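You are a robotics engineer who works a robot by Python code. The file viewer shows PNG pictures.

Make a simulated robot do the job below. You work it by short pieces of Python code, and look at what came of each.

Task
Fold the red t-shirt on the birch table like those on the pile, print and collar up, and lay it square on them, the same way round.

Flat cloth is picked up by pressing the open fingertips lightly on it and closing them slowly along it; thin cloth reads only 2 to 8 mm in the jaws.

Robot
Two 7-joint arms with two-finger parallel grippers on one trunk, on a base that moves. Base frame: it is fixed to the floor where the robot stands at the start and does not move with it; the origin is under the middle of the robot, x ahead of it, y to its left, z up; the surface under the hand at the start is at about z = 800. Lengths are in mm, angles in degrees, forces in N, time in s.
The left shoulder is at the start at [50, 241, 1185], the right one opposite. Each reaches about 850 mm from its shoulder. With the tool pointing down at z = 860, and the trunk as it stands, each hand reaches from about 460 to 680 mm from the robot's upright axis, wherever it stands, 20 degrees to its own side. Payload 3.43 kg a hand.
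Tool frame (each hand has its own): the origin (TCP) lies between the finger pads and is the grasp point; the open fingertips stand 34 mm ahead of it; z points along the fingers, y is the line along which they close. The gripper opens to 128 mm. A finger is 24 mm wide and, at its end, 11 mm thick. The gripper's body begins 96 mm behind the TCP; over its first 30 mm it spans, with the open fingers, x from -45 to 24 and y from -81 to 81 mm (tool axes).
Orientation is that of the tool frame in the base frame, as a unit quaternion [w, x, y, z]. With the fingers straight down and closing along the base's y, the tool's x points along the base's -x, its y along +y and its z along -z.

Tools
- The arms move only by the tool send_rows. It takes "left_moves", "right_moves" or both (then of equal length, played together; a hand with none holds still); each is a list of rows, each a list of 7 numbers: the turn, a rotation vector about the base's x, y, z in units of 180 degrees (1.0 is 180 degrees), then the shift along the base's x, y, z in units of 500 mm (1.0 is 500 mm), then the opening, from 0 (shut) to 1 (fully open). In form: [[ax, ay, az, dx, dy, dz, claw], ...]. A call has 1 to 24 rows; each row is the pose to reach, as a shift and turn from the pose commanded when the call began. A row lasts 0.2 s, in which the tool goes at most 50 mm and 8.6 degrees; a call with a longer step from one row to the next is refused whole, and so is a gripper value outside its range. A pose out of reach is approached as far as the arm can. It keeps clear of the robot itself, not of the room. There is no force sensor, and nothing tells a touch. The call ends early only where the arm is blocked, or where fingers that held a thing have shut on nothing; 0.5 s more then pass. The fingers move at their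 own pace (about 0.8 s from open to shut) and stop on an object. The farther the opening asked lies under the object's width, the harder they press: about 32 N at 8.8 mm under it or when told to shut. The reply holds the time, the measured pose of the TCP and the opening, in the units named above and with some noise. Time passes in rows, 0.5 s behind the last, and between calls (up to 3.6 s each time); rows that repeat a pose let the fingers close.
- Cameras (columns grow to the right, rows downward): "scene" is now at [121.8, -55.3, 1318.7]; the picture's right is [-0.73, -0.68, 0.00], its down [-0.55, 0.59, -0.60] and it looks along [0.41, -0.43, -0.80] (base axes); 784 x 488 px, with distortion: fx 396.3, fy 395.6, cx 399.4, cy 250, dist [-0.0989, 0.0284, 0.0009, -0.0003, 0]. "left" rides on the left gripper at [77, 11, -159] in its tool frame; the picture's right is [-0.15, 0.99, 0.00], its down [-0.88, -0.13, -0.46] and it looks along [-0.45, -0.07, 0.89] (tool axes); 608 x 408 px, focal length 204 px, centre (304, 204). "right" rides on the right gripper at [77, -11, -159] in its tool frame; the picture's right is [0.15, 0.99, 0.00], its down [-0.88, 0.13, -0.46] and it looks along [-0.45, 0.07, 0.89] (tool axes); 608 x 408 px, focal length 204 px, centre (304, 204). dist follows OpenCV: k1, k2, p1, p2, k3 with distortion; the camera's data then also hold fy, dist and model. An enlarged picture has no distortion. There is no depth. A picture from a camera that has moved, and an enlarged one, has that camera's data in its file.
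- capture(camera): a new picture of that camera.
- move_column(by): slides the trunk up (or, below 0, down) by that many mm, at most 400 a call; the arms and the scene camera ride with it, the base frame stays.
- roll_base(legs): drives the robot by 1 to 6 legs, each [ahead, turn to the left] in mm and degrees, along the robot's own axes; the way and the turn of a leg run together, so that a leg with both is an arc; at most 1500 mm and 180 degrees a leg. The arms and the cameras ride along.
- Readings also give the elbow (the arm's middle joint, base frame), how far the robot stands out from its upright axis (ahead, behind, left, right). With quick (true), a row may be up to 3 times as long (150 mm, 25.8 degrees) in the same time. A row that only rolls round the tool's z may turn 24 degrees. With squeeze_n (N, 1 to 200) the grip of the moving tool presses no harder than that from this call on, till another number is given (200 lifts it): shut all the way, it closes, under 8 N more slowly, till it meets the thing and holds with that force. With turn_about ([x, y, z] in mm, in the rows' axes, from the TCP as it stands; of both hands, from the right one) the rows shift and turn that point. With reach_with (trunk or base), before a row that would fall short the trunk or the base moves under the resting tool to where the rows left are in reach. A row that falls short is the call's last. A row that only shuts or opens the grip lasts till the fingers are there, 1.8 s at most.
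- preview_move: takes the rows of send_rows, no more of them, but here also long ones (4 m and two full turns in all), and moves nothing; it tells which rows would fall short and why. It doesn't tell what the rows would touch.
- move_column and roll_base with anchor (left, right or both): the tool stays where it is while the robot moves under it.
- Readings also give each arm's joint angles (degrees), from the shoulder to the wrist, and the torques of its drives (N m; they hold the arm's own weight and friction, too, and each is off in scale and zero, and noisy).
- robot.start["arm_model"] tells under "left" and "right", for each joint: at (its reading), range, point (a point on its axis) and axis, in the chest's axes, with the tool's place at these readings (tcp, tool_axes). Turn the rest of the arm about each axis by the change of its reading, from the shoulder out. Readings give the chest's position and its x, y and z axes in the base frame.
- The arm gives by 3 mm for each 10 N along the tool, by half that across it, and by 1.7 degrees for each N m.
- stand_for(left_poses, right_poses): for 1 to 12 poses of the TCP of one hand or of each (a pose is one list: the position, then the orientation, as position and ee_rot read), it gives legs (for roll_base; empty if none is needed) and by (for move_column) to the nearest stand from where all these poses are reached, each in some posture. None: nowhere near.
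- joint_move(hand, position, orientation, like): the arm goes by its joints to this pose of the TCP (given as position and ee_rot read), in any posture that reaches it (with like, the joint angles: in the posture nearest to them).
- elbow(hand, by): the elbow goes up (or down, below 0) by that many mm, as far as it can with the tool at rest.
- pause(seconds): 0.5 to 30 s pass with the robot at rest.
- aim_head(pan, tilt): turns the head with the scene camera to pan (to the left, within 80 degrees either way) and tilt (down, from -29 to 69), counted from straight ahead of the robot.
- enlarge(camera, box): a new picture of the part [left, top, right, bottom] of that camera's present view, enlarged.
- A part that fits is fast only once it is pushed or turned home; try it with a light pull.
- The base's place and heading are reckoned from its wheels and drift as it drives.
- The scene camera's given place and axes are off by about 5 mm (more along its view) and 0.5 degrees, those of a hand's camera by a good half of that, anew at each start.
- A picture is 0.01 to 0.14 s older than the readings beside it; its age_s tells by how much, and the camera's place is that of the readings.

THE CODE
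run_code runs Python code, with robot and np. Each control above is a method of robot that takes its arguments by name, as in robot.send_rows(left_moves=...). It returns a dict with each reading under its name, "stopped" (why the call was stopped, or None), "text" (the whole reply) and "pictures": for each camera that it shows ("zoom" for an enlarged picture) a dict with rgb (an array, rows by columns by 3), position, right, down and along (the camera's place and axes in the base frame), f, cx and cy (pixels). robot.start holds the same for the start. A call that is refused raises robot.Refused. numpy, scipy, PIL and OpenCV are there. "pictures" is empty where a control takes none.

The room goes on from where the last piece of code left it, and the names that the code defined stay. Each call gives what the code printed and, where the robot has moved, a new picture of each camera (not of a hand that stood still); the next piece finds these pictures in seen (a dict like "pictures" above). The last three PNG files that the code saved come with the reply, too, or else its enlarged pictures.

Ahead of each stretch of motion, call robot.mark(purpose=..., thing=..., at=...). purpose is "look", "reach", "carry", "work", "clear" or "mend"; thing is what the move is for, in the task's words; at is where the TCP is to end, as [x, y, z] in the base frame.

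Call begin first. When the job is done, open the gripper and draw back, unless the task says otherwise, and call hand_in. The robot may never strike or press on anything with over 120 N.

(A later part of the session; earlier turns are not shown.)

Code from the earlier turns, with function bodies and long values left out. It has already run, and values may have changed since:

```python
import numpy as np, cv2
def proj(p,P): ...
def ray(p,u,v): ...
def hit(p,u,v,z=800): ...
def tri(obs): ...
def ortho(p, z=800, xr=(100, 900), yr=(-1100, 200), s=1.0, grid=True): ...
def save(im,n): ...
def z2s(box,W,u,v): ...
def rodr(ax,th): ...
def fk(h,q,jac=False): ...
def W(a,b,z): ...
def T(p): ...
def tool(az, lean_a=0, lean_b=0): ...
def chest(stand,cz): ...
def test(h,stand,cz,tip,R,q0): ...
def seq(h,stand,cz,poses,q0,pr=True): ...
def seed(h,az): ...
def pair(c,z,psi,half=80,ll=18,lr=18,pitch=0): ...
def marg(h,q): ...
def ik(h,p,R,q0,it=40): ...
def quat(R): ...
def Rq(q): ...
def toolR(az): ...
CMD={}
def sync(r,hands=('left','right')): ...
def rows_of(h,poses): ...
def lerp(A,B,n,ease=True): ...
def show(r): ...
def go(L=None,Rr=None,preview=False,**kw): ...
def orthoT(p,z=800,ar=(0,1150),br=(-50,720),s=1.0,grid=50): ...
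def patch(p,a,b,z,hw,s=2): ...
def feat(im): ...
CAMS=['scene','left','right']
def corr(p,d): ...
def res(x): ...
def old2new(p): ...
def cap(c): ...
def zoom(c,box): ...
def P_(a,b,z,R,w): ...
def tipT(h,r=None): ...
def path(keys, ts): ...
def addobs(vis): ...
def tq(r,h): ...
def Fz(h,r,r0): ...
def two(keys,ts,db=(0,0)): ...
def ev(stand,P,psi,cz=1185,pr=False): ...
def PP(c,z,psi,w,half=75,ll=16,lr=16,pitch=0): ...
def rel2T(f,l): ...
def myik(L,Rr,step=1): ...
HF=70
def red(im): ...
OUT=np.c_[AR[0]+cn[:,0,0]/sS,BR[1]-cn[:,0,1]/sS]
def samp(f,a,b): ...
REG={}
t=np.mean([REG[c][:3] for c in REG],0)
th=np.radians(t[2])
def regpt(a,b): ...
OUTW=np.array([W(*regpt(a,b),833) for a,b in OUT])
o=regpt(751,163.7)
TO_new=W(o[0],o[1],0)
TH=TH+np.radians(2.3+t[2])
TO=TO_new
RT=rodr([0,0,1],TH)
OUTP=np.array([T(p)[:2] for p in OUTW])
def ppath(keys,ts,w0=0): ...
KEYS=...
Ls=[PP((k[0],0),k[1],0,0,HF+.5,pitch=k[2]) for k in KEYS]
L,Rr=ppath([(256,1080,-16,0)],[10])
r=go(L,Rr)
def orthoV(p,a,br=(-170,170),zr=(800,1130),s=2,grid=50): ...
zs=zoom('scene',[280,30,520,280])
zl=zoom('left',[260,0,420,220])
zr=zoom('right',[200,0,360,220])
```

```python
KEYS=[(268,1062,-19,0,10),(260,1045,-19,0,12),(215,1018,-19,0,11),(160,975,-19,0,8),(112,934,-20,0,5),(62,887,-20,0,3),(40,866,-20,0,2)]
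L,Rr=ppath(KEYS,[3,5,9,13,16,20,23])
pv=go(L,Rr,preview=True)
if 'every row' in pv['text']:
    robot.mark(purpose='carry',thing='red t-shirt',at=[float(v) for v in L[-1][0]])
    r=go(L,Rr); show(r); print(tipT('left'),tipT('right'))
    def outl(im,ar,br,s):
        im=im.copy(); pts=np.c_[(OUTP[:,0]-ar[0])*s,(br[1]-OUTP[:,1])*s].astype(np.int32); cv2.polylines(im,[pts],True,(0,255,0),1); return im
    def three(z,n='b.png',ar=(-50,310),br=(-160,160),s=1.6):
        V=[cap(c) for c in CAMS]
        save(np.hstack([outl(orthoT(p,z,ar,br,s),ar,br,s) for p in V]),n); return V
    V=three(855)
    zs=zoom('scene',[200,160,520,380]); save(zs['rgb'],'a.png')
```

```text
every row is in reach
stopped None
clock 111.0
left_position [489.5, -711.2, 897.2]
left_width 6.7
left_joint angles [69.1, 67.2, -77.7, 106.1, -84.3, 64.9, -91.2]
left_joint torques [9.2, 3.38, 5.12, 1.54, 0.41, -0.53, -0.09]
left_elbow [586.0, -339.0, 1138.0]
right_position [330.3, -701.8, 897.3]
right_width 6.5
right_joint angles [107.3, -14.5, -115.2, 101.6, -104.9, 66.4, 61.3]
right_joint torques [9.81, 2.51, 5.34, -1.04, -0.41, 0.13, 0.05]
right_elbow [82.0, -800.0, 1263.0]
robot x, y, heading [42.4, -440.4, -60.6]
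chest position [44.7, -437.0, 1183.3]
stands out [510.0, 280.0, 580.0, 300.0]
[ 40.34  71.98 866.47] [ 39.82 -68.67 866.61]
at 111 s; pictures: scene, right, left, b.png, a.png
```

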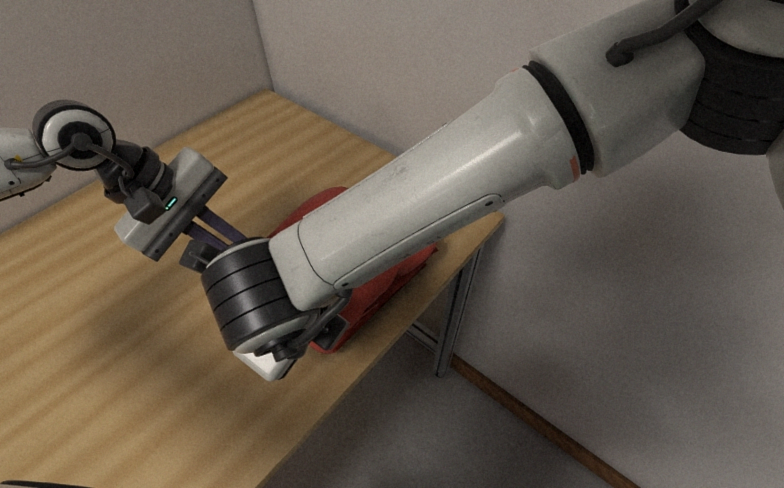

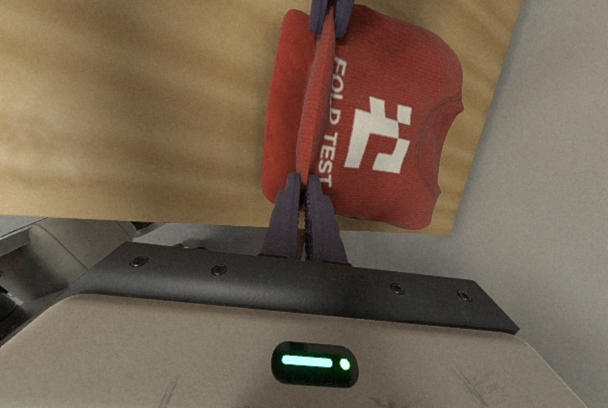

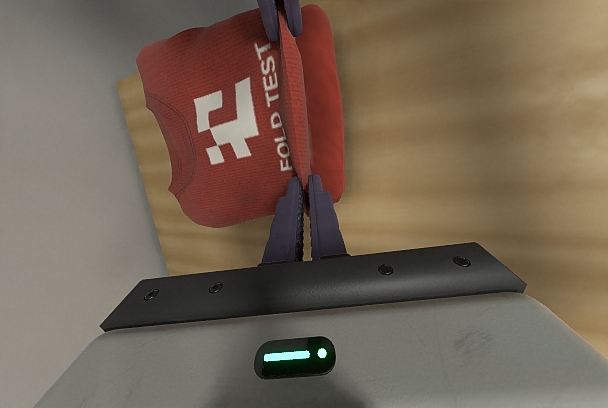

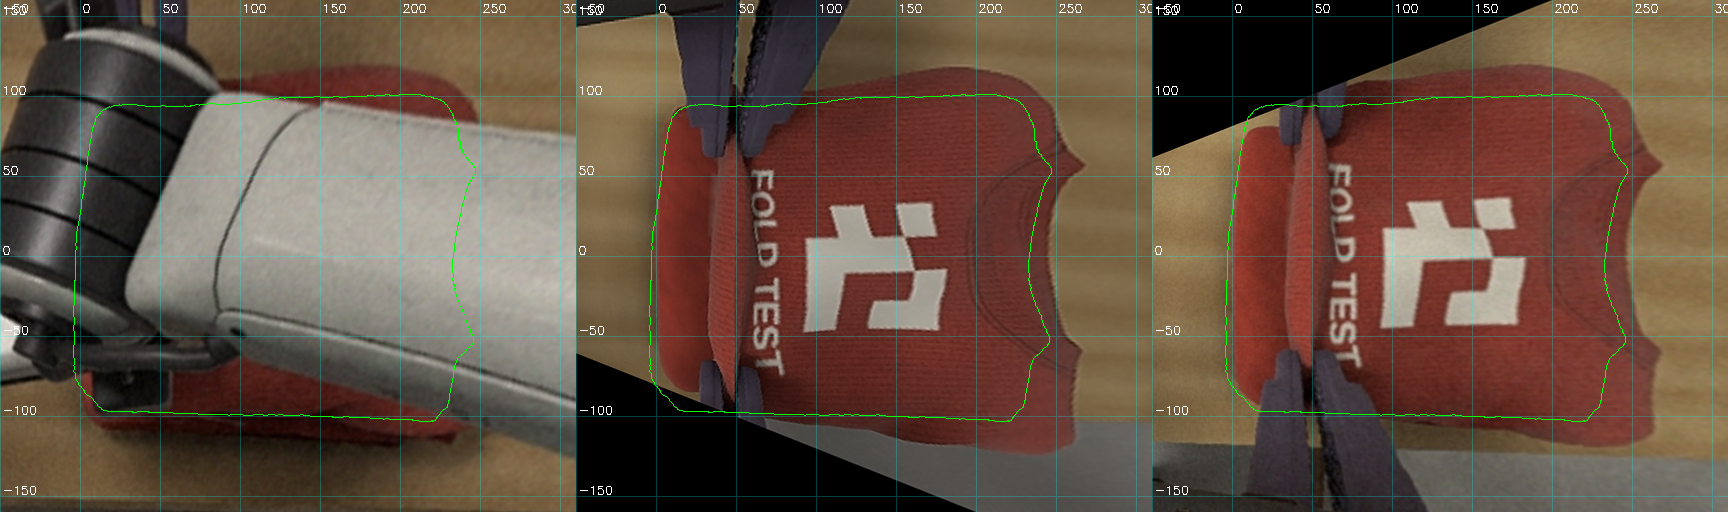

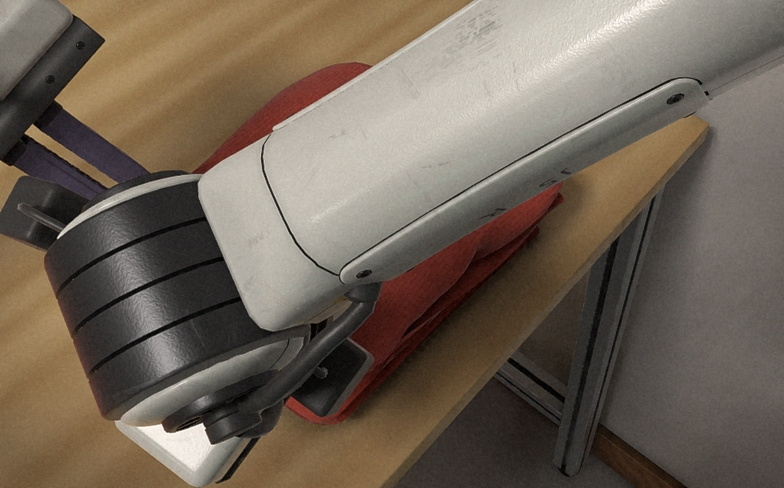

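```python
zl=zoom('left',[110,0,370,250]); zr=zoom('right',[240,0,500,250])
def sweep(p1,p2,a,b,hw=16,zs=range(835,900,1)):
    sc_=[]
    for z in zs:
        f1=feat(patch(p1,a,b,z,hw)); f2=feat(patch(p2,a,b,z,hw)); sc_.append(np.corrcoef(f1.ravel(),f2.ravel())[0,1])
    i=int(np.nanargmax(sc_)); return list(zs)[i],round(sc_[i],2)
for a,b in [(65,0),(95,10),(95,-40),(120,25),(160,25),(165,-35),(255,55),(255,-57),(240,0)]: print(a,b,sweep(zl,zr,a,b))
ar,br,s=(-30,300),(-150,150),2.4
save(np.hstack([outl(orthoT(p,868,ar,br,s),ar,br,s) for p in (zl,zr)]),'b.png')
save(np.hstack([zl['rgb'],zr['rgb']]),'a.png')
z=zoom('scene',[300,220,460,370]); save(z['rgb'],'c.png')
```

```text
65 0 (860, np.float64(0.87))
95 10 (866, np.float64(0.98))
95 -40 (857, np.float64(0.98))
120 25 (863, np.float64(0.91))
160 25 (862, np.float64(0.9))
165 -35 (861, np.float64(0.95))
255 55 (894, np.float64(0.94))
255 -57 (858, np.float64(0.96))
240 0 (861, np.float64(0.93))
at 111 s; pictures: b.png, a.png, c.png
```

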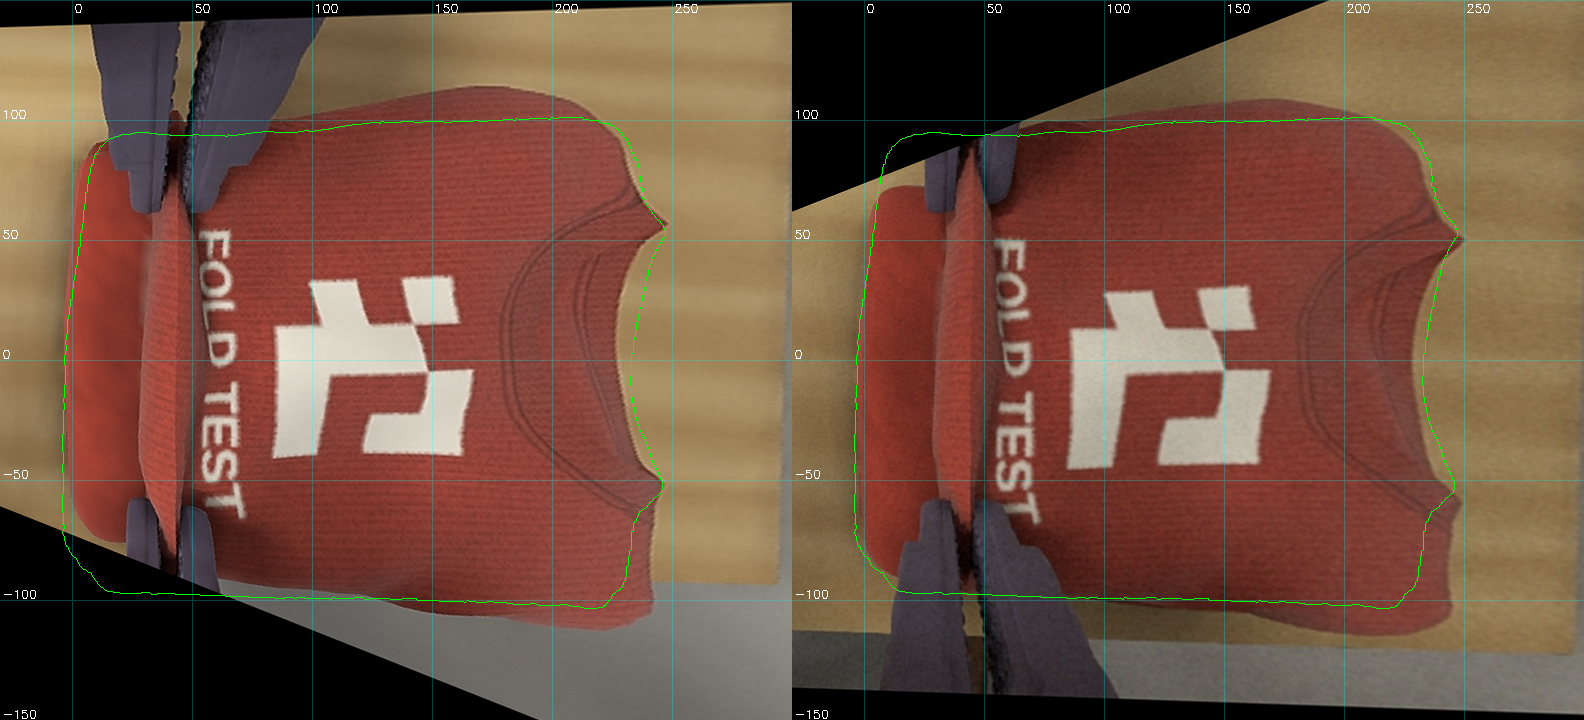

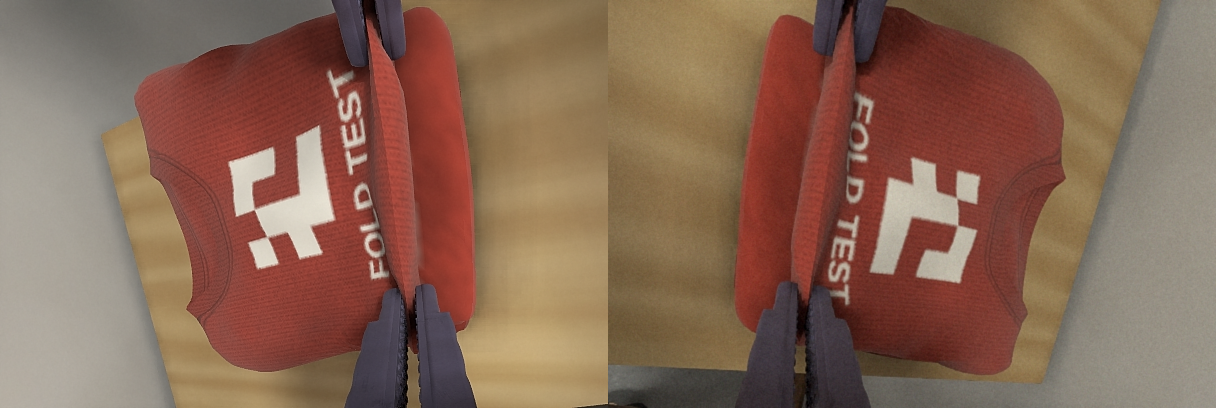

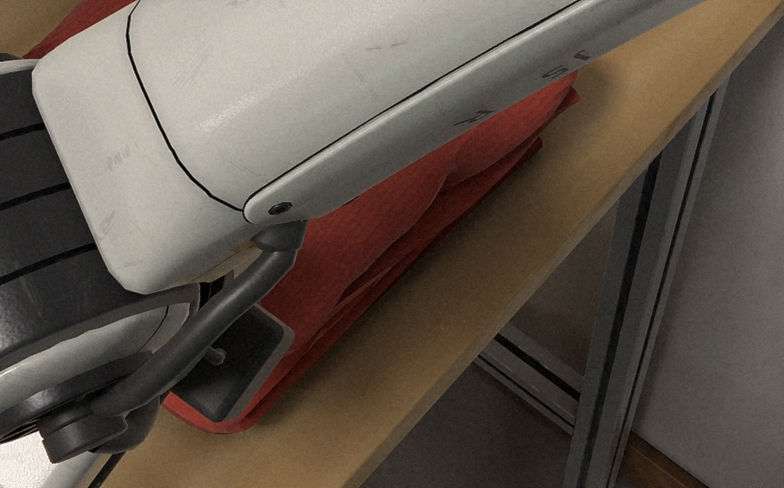

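```python
L,Rr=ppath([(28,858,-24,0,1)],[5])
pv=go(L,Rr,preview=True)
if 'every row' in pv['text']:
    r=go(L,Rr); print(r['stopped'],tipT('left'),tipT('right'),r['right_joint angles'])
    zl=zoom('left',[110,0,370,250]); zr=zoom('right',[240,0,500,250])
    save(np.hstack([outl(orthoT(p,861,ar,br,s),ar,br,s) for p in (zl,zr)]),'b.png')
    save(np.hstack([outl(orthoT(p,833,ar,br,s),ar,br,s) for p in (zl,zr)]),'c.png')
```

```text
every row is in reach
None [ 28.7   71.41 858.38] [ 28.   -69.66 858.42] [101.0, -17.2, -112.8, 100.8, -111.2, 75.8, 63.3]
at 112 s; pictures: scene, right, left, b.png, c.png
```

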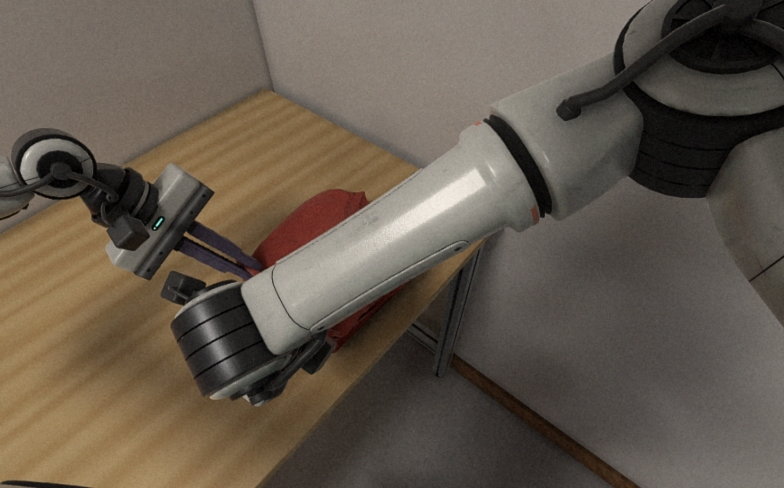

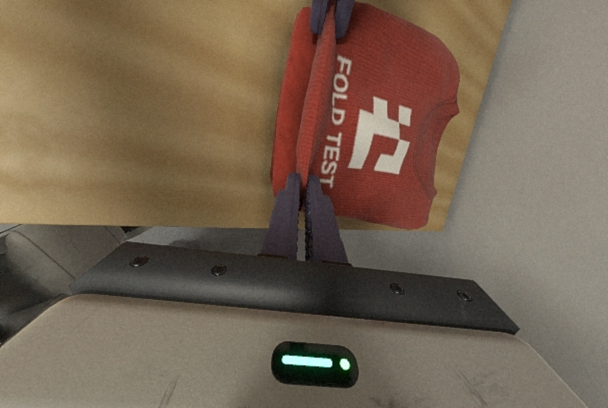

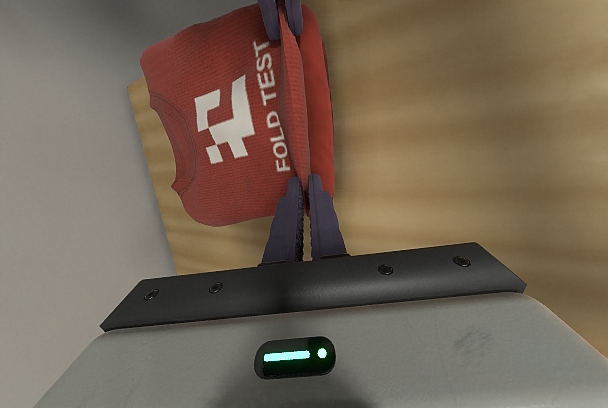

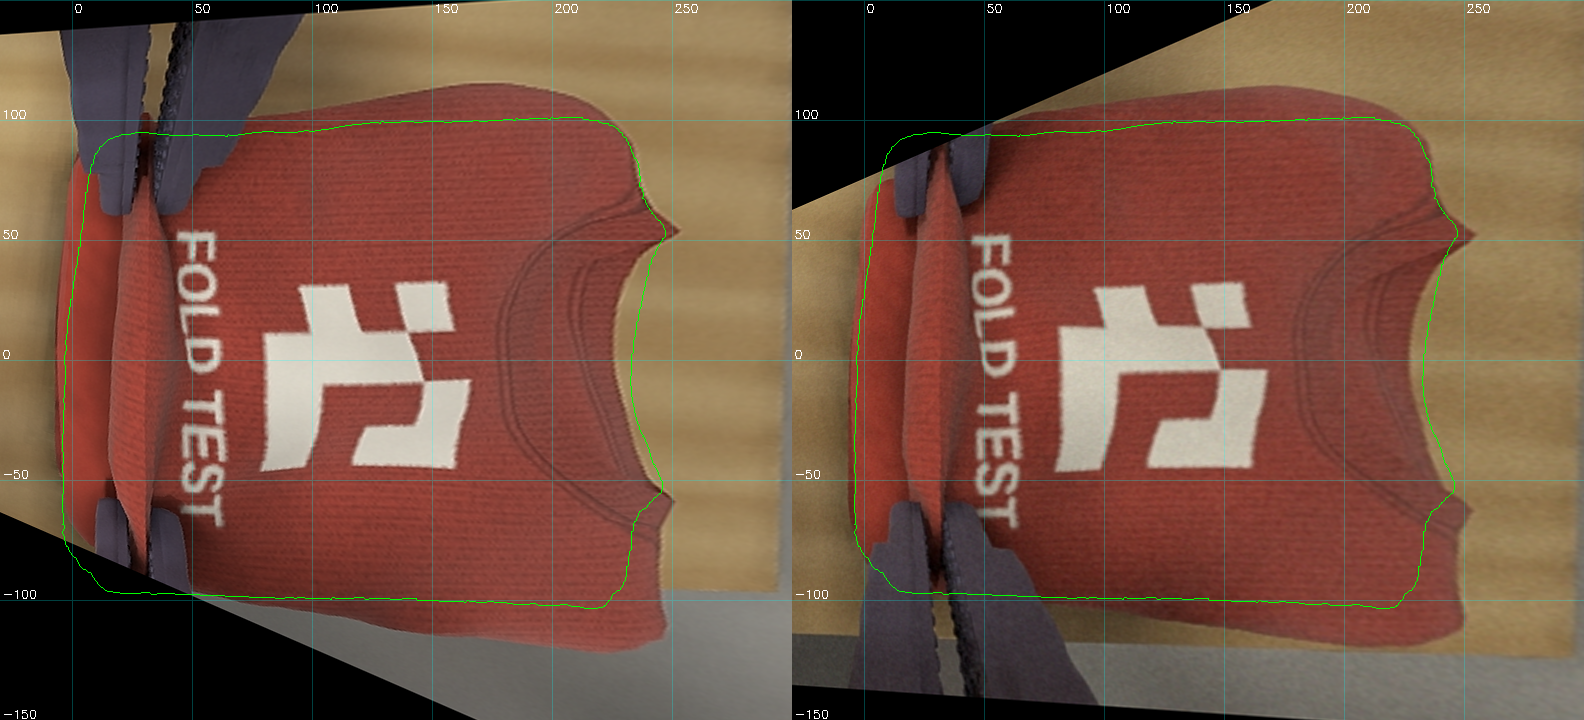

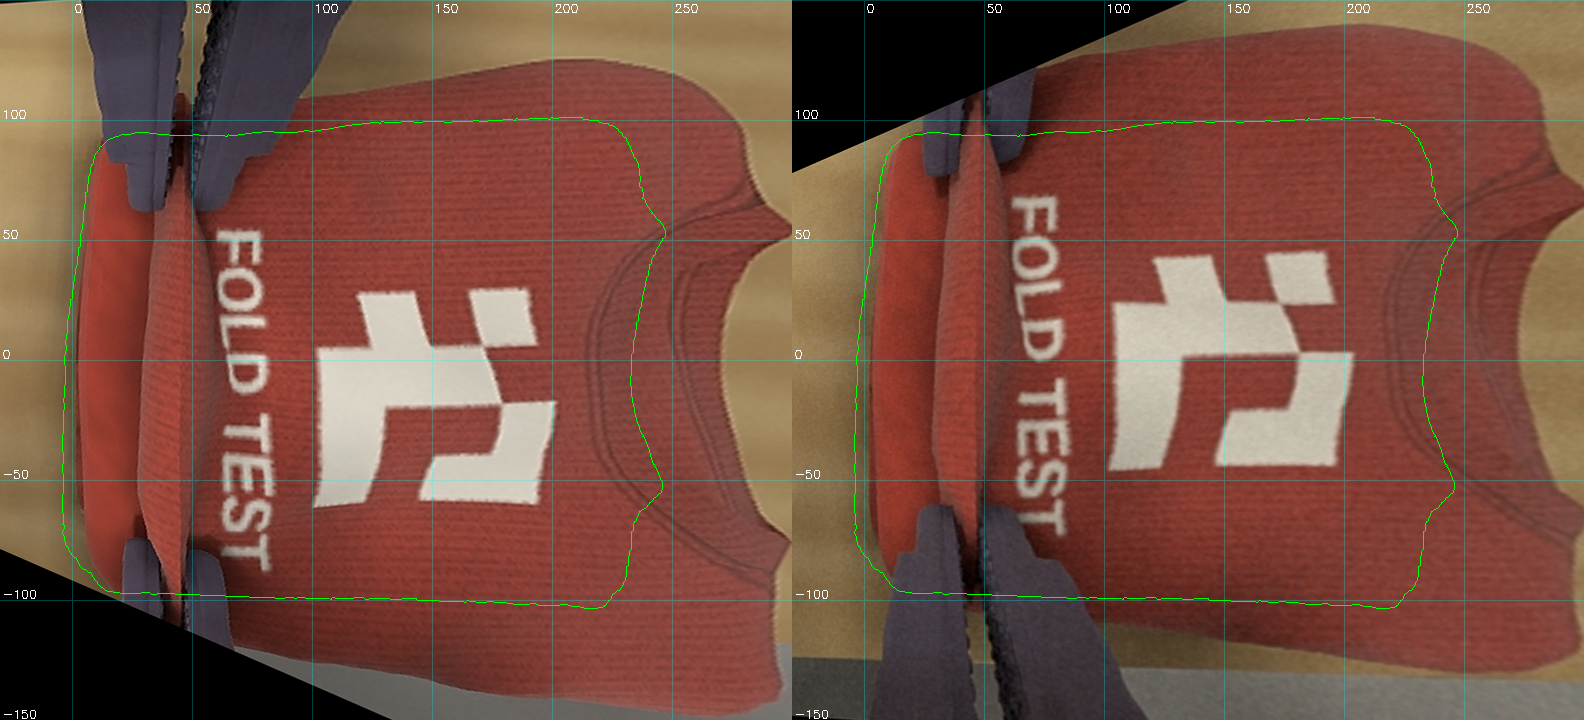

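```python
L,Rr=ppath([(26,859,-24,32,1),(-4,866,-14,36,1),(-4,915,-8,44,1)],[3,9,13],w0=32)
pv=go(L,Rr,preview=True)
if 'every row' in pv['text']:
    robot.mark(purpose='clear',thing='red t-shirt',at=[float(v) for v in L[-1][0]])
    r=go(L,Rr); print(r['stopped'],tipT('left'),tipT('right'),r['right_joint angles'])
    zl=zoom('left',[110,0,370,250]); zr=zoom('right',[240,0,500,250])
    save(np.hstack([outl(orthoT(p,861,ar,br,s),ar,br,s) for p in (zl,zr)]),'b.png')
    z=zoom('scene',[220,160,480,370]); save(z['rgb'],'c.png')
```

```text
every row is in reach
None [ -4.07  71.9  915.28] [ -3.99 -69.75 915.03] [101.8, -7.3, -100.4, 103.0, -99.1, 72.7, 54.4]
at 116 s; pictures: scene, right, left, b.png, c.png
```

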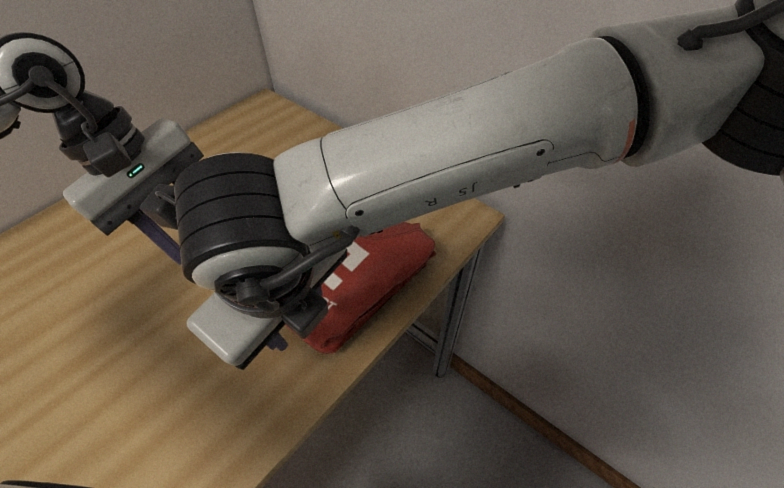

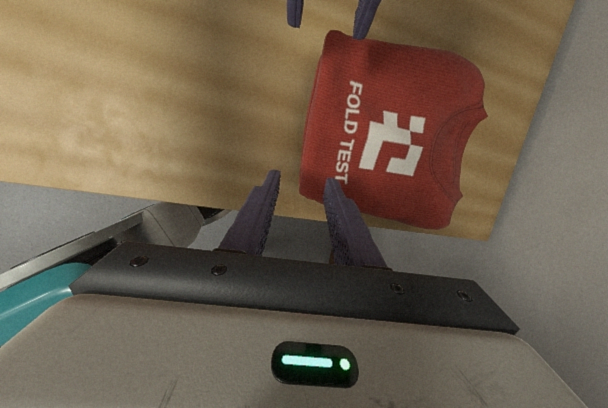

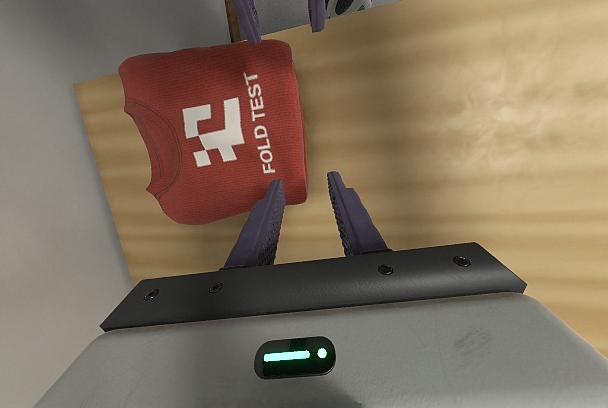

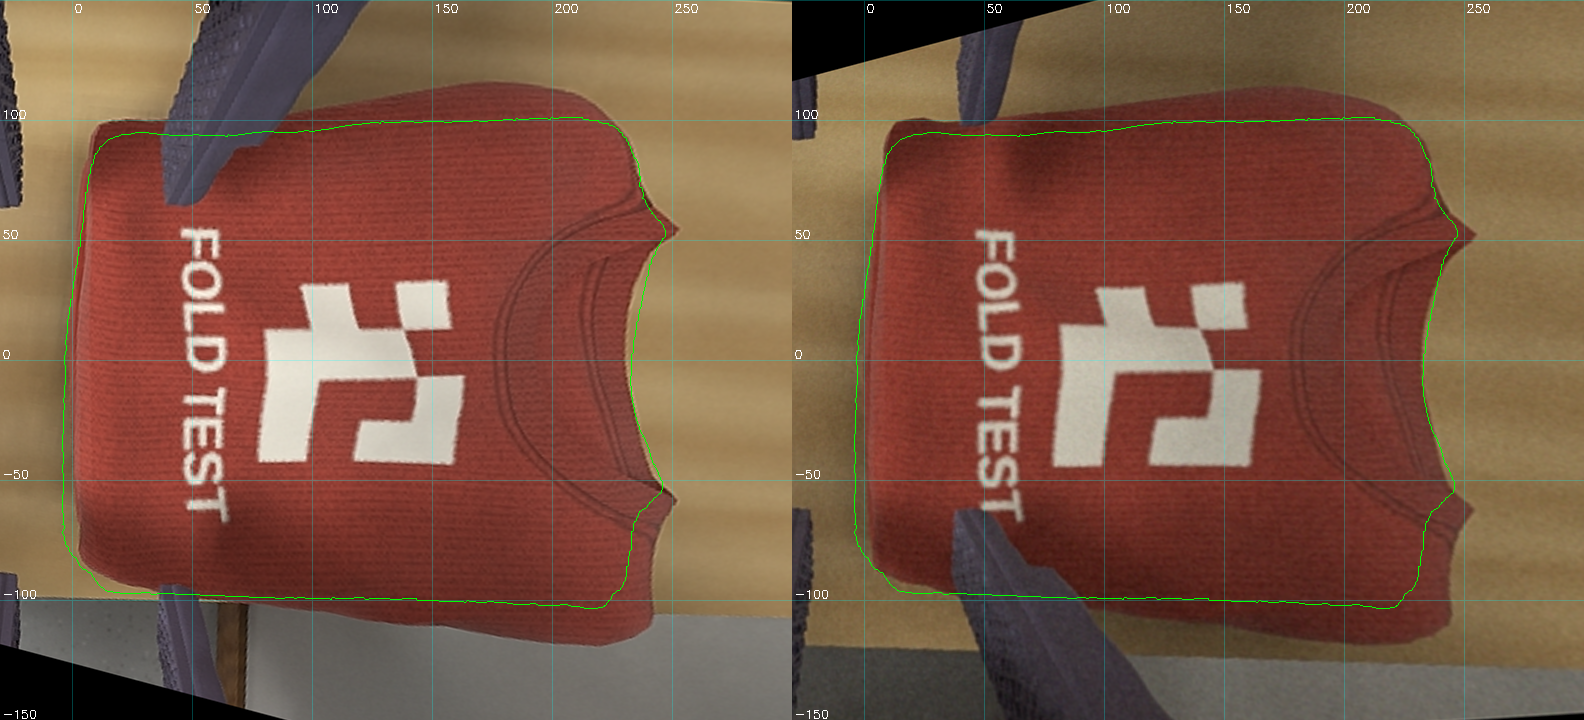

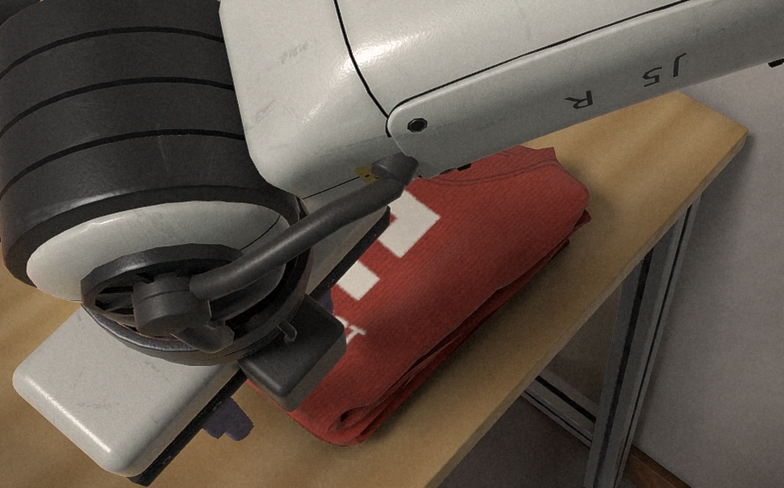

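```python
def heights(p1,p2,ar=(-10,260),br=(-125,125),zs=np.arange(835,885,1.0),s=1.5,sig=6):
    best=None; C=[]
    def hp(im):
        g=im.astype(np.float32).sum(-1); g=np.log(g+10); return cv2.GaussianBlur(g,(0,0),0.8)-cv2.GaussianBlur(g,(0,0),4)
    G=lambda v:cv2.GaussianBlur(v,(0,0),sig*s)
    for z in zs:
        a=hp(orthoT(p1,z,ar,br,s,grid=0)); b=hp(orthoT(p2,z,ar,br,s,grid=0)); C.append(G(a*b)/np.sqrt(G(a*a)*G(b*b)+1e-12))
    C=np.array(C); return zs[C.argmax(0)],C.max(0)
def hprint(H,Q,ar=(-10,260),br=(-125,125),s=1.5):
    print('     ',' '.join('%4d'%a for a in range(10,250,20)))
    for b in range(110,-111,-20):
        print('%4d '%b,' '.join(('%4d'%H[int((br[1]-b)*s),int((a-ar[0])*s)] if Q[int((br[1]-b)*s),int((a-ar[0])*s)]>0.6 else '   .') for a in range(10,250,20)))
zl=zoom('left',[110,30,320,240]); zr=zoom('right',[290,25,500,235])
H,Q=heights(zl,zr); hprint(H,Q)
z=zoom('scene',[300,215,450,360]); save(z['rgb'],'c.png'); save(np.hstack([zl['rgb'],zr['rgb']]),'a.png')
```

```text
10   30   50   70   90  110  130  150  170  190  210  230
 110     .    .    .    .    .    .  861    .    .    .  854  860
  90   842    .    .    .    .    .    .    .    .    .    .  867
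  70     .    .    .    .    .    .    .    .    .    .    .    .
  50   835    .  859    .    .    .    .    .    .    .    .    .
  30   835    .  861  861    .  857    .  858    .    .    .    .
  10     .    .  862  863  866  866  862  861    .    .    .    .
 -10     .    .  860  861  839  869  868  867    .    .  881  873
 -30     .    .  857    .  835  835  864    .  842  835  873  870
 -50     .    .  858    .  856    .  857  858    .    .    .    .
 -70     .    .  860    .    .    .    .    .    .    .    .    .
 -90     .    .    .    .    .    .    .    .    .    .    .    .
-110     .    .    .    .    .    .  863    .  859  860  861    .
at 116 s; pictures: c.png, a.png
```

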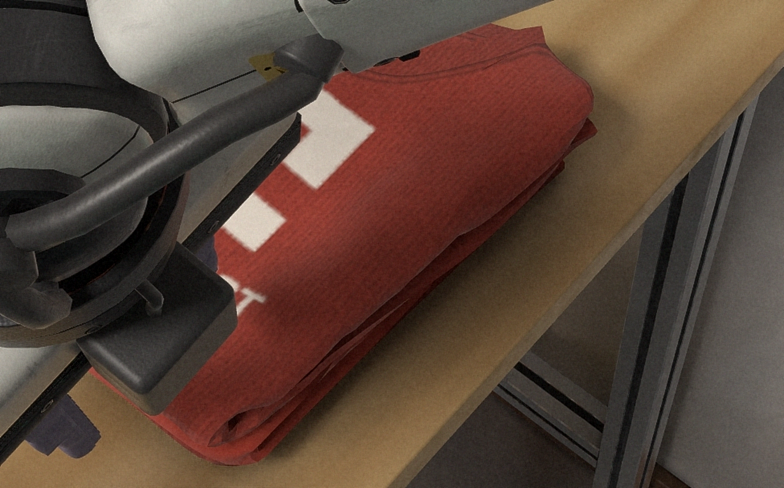

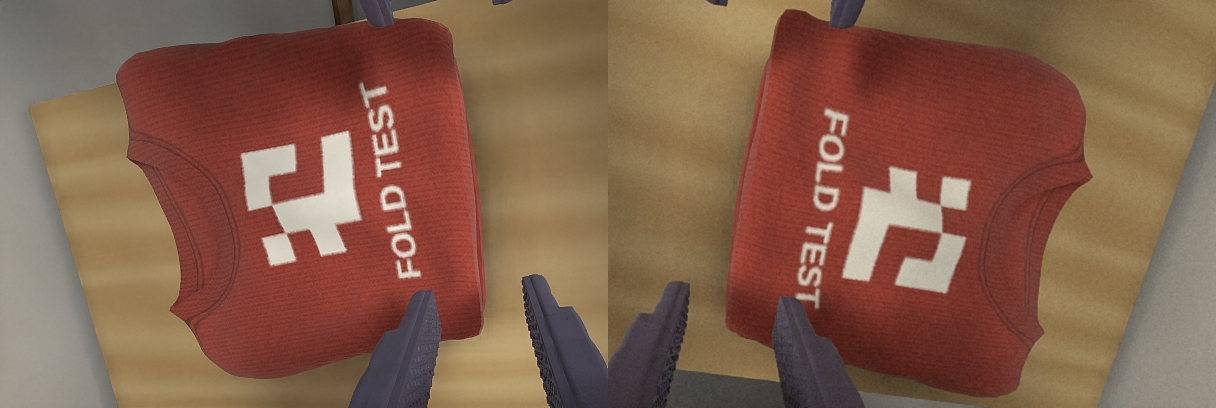

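```python
def side(h,a,b,z,w=44,lean=None):
    lean=lean if lean is not None else (8 if h=='left' else 16)
    R=pair((0,0),0,0,70,lean,lean,0)[h][1]; return P_(a,b,z,R,w)
aF,aN=182,195
L=path([(*CMD['left'],44),side('left',150,130,905),side('left',aF,138,862),side('left',aF,133,844.5),side('left',aF,102.5,844.5)],[0,8,12,15,22])
Rr=path([(*CMD['right'],44),side('right',160,-134,905),side('right',aN,-142,862),side('right',aN,-137,843),side('right',aN,-102,843)],[0,8,12,15,22])
pv=go(L,Rr,preview=True)
if 'every row' in pv['text']:
    robot.mark(purpose='work',thing='red t-shirt',at=[float(v) for v in L[-1][0]])
    r=go(L,Rr); print(r['stopped'],tipT('left'),tipT('right'),r['right_joint angles'],r['left_joint angles'])
    zl=cap('left'); zr=cap('right')
    save(np.hstack([outl(orthoT(p,861,ar,br,s),ar,br,s) for p in (zl,zr)]),'b.png')
    z=zoom('scene',[220,160,480,370]); save(z['rgb'],'c.png')
```

```text
every row is in reach
None [181.8  102.75 844.31] [ 194.6  -102.2   843.23] [90.0, 19.1, -104.4, 91.3, -95.2, 60.1, 16.6] [80.2, 21.8, -83.3, 49.1, -91.1, 87.0, -96.1]
at 121 s; pictures: scene, right, left, b.png, c.png
```

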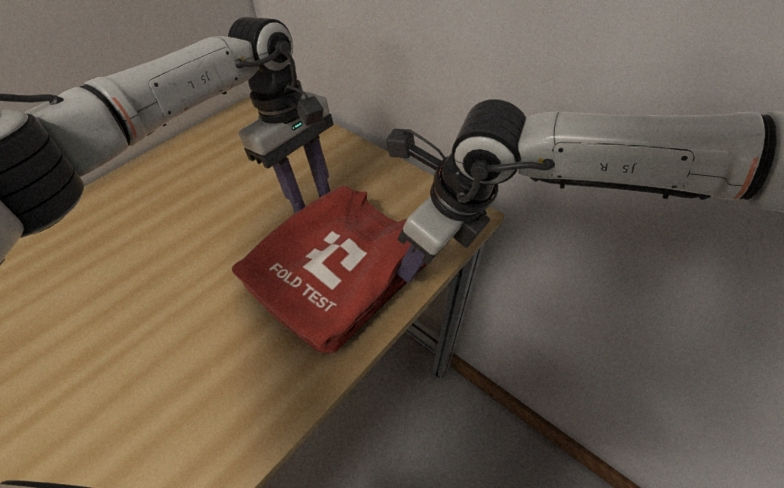

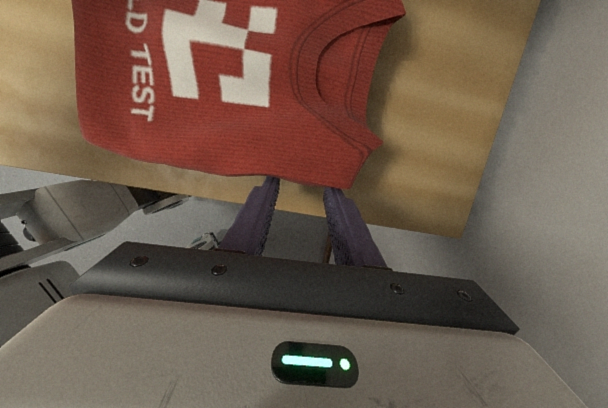

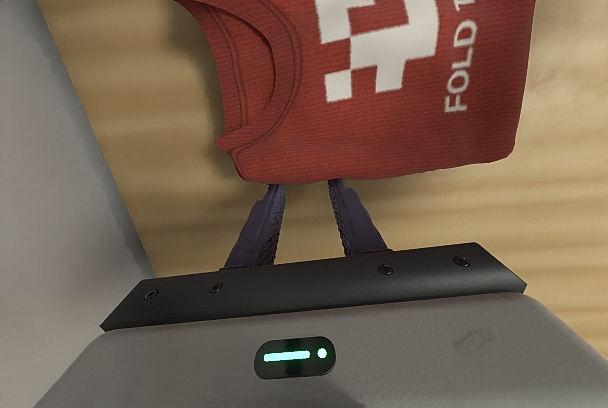

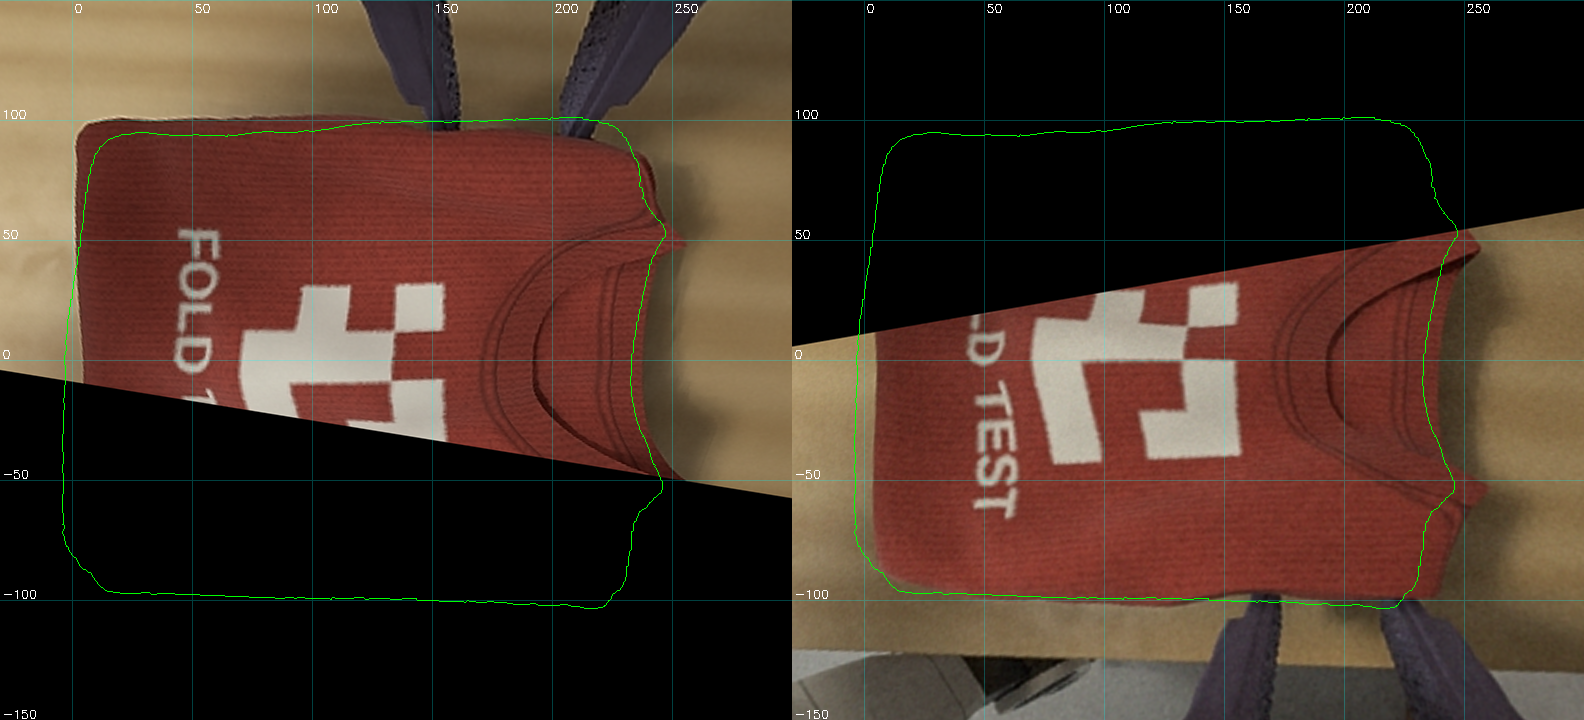

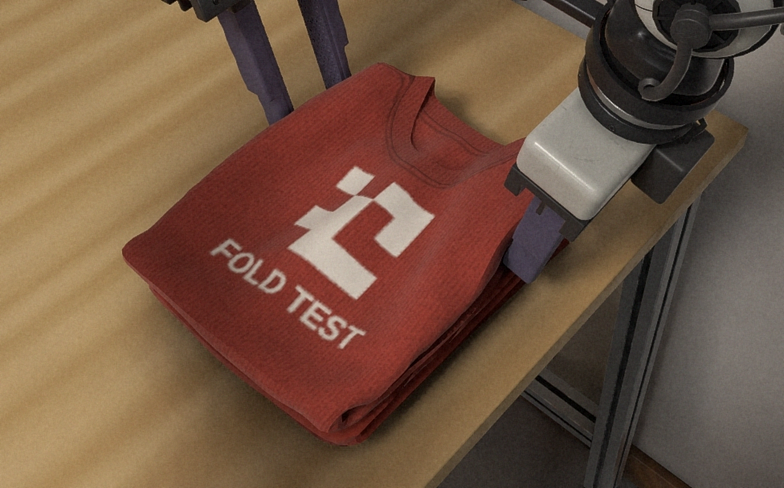

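```python
L=path([(*CMD['left'],44),side('left',aF,132,846),side('left',aF-10,140,915)],[0,5,9])
Rr=path([(*CMD['right'],44),side('right',aN,-134,845),side('right',aN-10,-150,915)],[0,5,9])
robot.mark(purpose='clear',thing='red t-shirt',at=[float(v) for v in L[-1][0]])
r=go(L,Rr); print(r['stopped'],tipT('left'),tipT('right'))
zl=cap('left'); zr=cap('right'); z=zoom('scene',[220,160,480,370])
save(np.hstack([outl(orthoT(p,861,ar,br,1.8),ar,br,1.8) for p in (zl,zr,z)]),'b.png'); save(z['rgb'],'c.png')
```

```text
None [171.16 140.04 915.71] [ 184.56 -150.47  915.65]
at 123 s; pictures: scene, right, left, b.png, c.png
```

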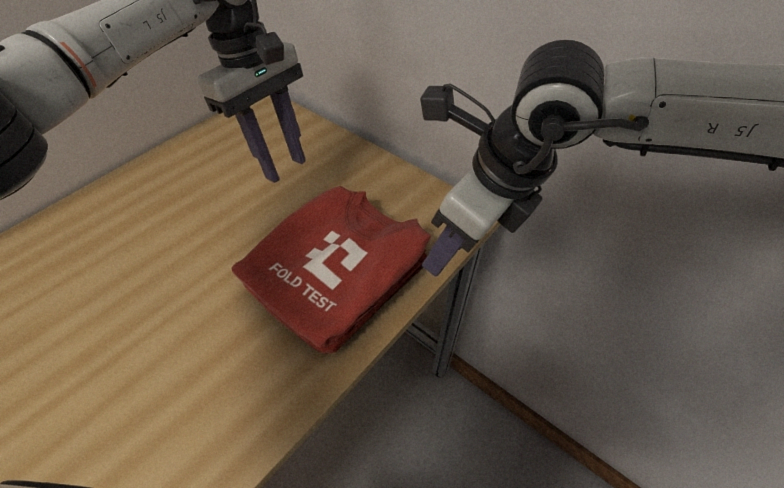

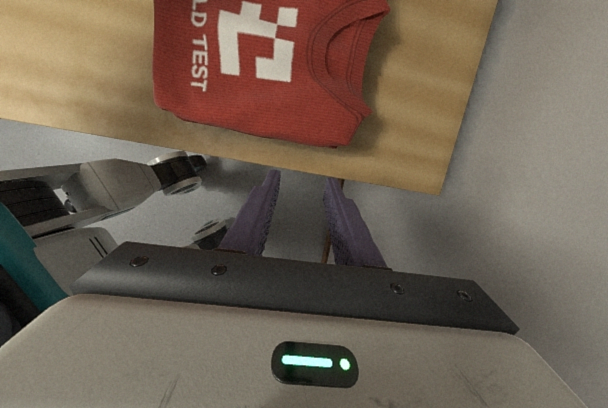

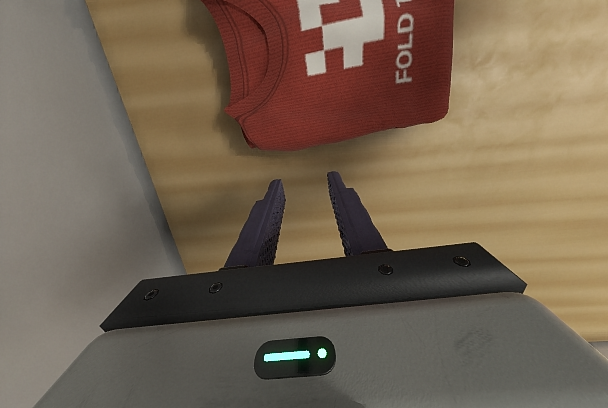

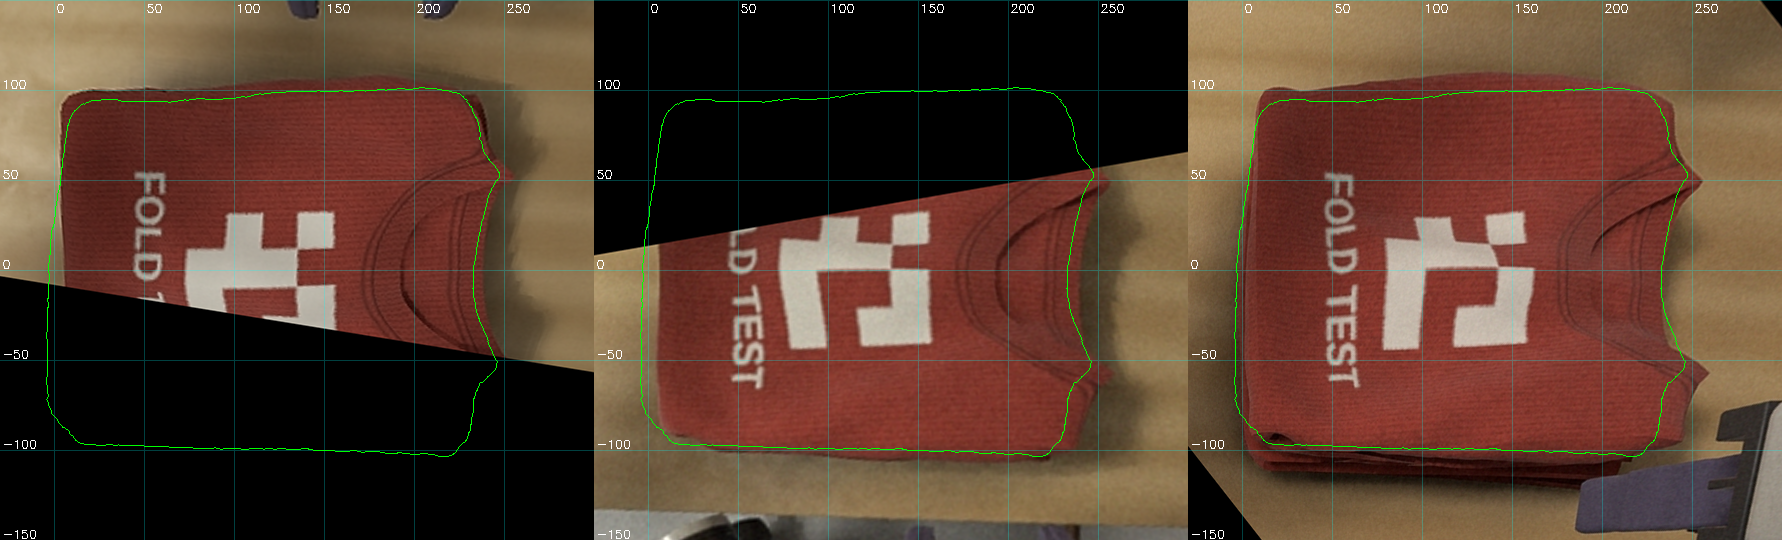

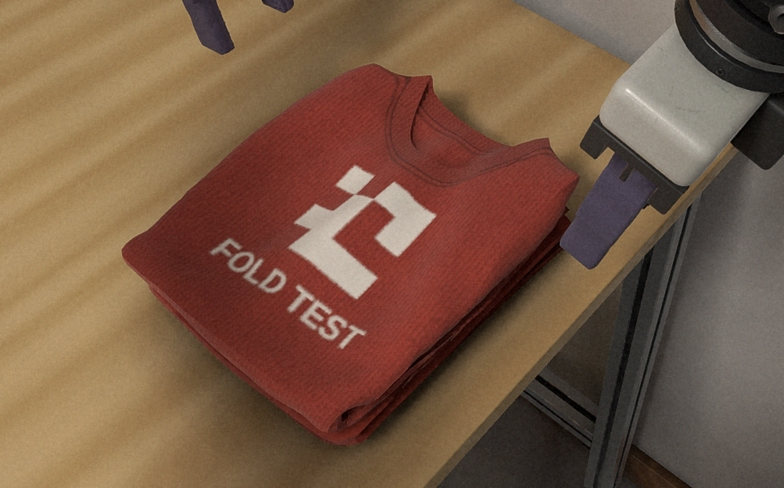

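```python
zl0=zoom('left',[190,0,470,170]); zr0=zoom('right',[135,0,415,170]); zs0=zoom('scene',[225,170,445,360])
L=path([(*CMD['left'],44),side('left',40,190,1010,128)],[0,7])
Rr=path([(*CMD['right'],44),side('right',160,-290,1010,128,lean=8)],[0,7])
pv=go(L,Rr,preview=True)
if 'every row' in pv['text']:
    robot.mark(purpose='clear',thing='red t-shirt',at=[float(v) for v in L[-1][0]])
    r=go(L,Rr); show(r)
    zs=zoom('scene',[225,170,445,360]); 
    for p in (zl0,zr0):
        H,Q=heights(zs0,p,zs=np.arange(840,895,1.0)); hprint(H,Q)
    save(zs['rgb'],'c.png')
    save(np.hstack([outl(orthoT(p,z_,ar,br,1.8),ar,br,1.8) for p,z_ in ((zs,861),(zs,833),(cap('right'),861))]),'b.png')
```

```text
every row is in reach
stopped None
clock 124.8
left_position [601.5, -728.2, 1044.7]
left_width 127.4
left_joint angles [93.7, 48.7, -77.7, 71.1, -84.6, 106.3, -98.0]
left_joint torques [12.84, -0.23, 4.24, 1.01, 0.23, -0.14, -0.06]
left_elbow [578.0, -445.0, 1201.0]
right_position [106.3, -820.6, 1043.6]
right_width 127.9
right_joint angles [112.8, 46.2, -95.7, 124.4, -73.9, 82.5, 20.2]
right_joint torques [10.23, -1.2, 5.86, -1.8, 0.06, -0.04, 0.04]
right_elbow [-220.0, -886.0, 1270.0]
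robot x, y, heading [42.4, -440.4, -60.6]
chest position [44.6, -436.9, 1182.8]
stands out [610.0, 280.0, 520.0, 510.0]
        10   30   50   70   90  110  130  150  170  190  210  230
 110   862  861  861    .    .    .    .    .    .    .    .    .
  90     .  861  861    .    .    .    .    .    .    .    .    .
  70   866    .    .    .    .    .    .    .    .    .    .    .
  50     .    .  861  861    .    .    .    .    .    .    .    .
  30     .    .  861    .    .  858    .  860    .    .  850    .
  10     .    .    .    .  866    .    .  863    .    .    .  853
 -10     .    .    .    .    .    .    .  870    .    .    .    .
 -30     .    .    .    .    .    .    .    .    .    .    .    .
 -50     .    .    .    .    .    .    .    .    .    .    .    .
 -70     .    .    .    .    .    .    .    .    .    .    .    .
 -90     .    .    .    .    .    .    .    .    .    .    .    .
-110     .    .    .    .    .    .    .    .    .    .    .    .
        10   30   50   70   90  110  130  150  170  190  210  230
 110     .    .    .    .    .    .    .    .    .    .    .    .
  90     .    .    .    .    .    .    .    .    .    .    .    .
  70     .    .    .    .    .    .    .    .    .    .    .    .
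  50     .    .    .    .    .    .    .    .    .    .    .    .
  30     .    .    .    .    .    .    .    .    .    .  850  849
  10     .    .    .    .  865  863  864  864    .    .    .  850
 -10     .    .  864    .  870  871  871  870    .    .    .    .
 -30     .    .  860  861  862  862  868  863  862    .    .    .
 -50     .    .  860  860  859  859  860  862    .    .    .    .
 -70     .    .  863  863    .    .    .    .  873  874    .    .
 -90     .    .    .    .    .    .    .  873    .  876    .    .
-110     .    .    .    .    .    .    .    .    .    .    .    .
at 125 s; pictures: scene, right, left, c.png, b.png
```

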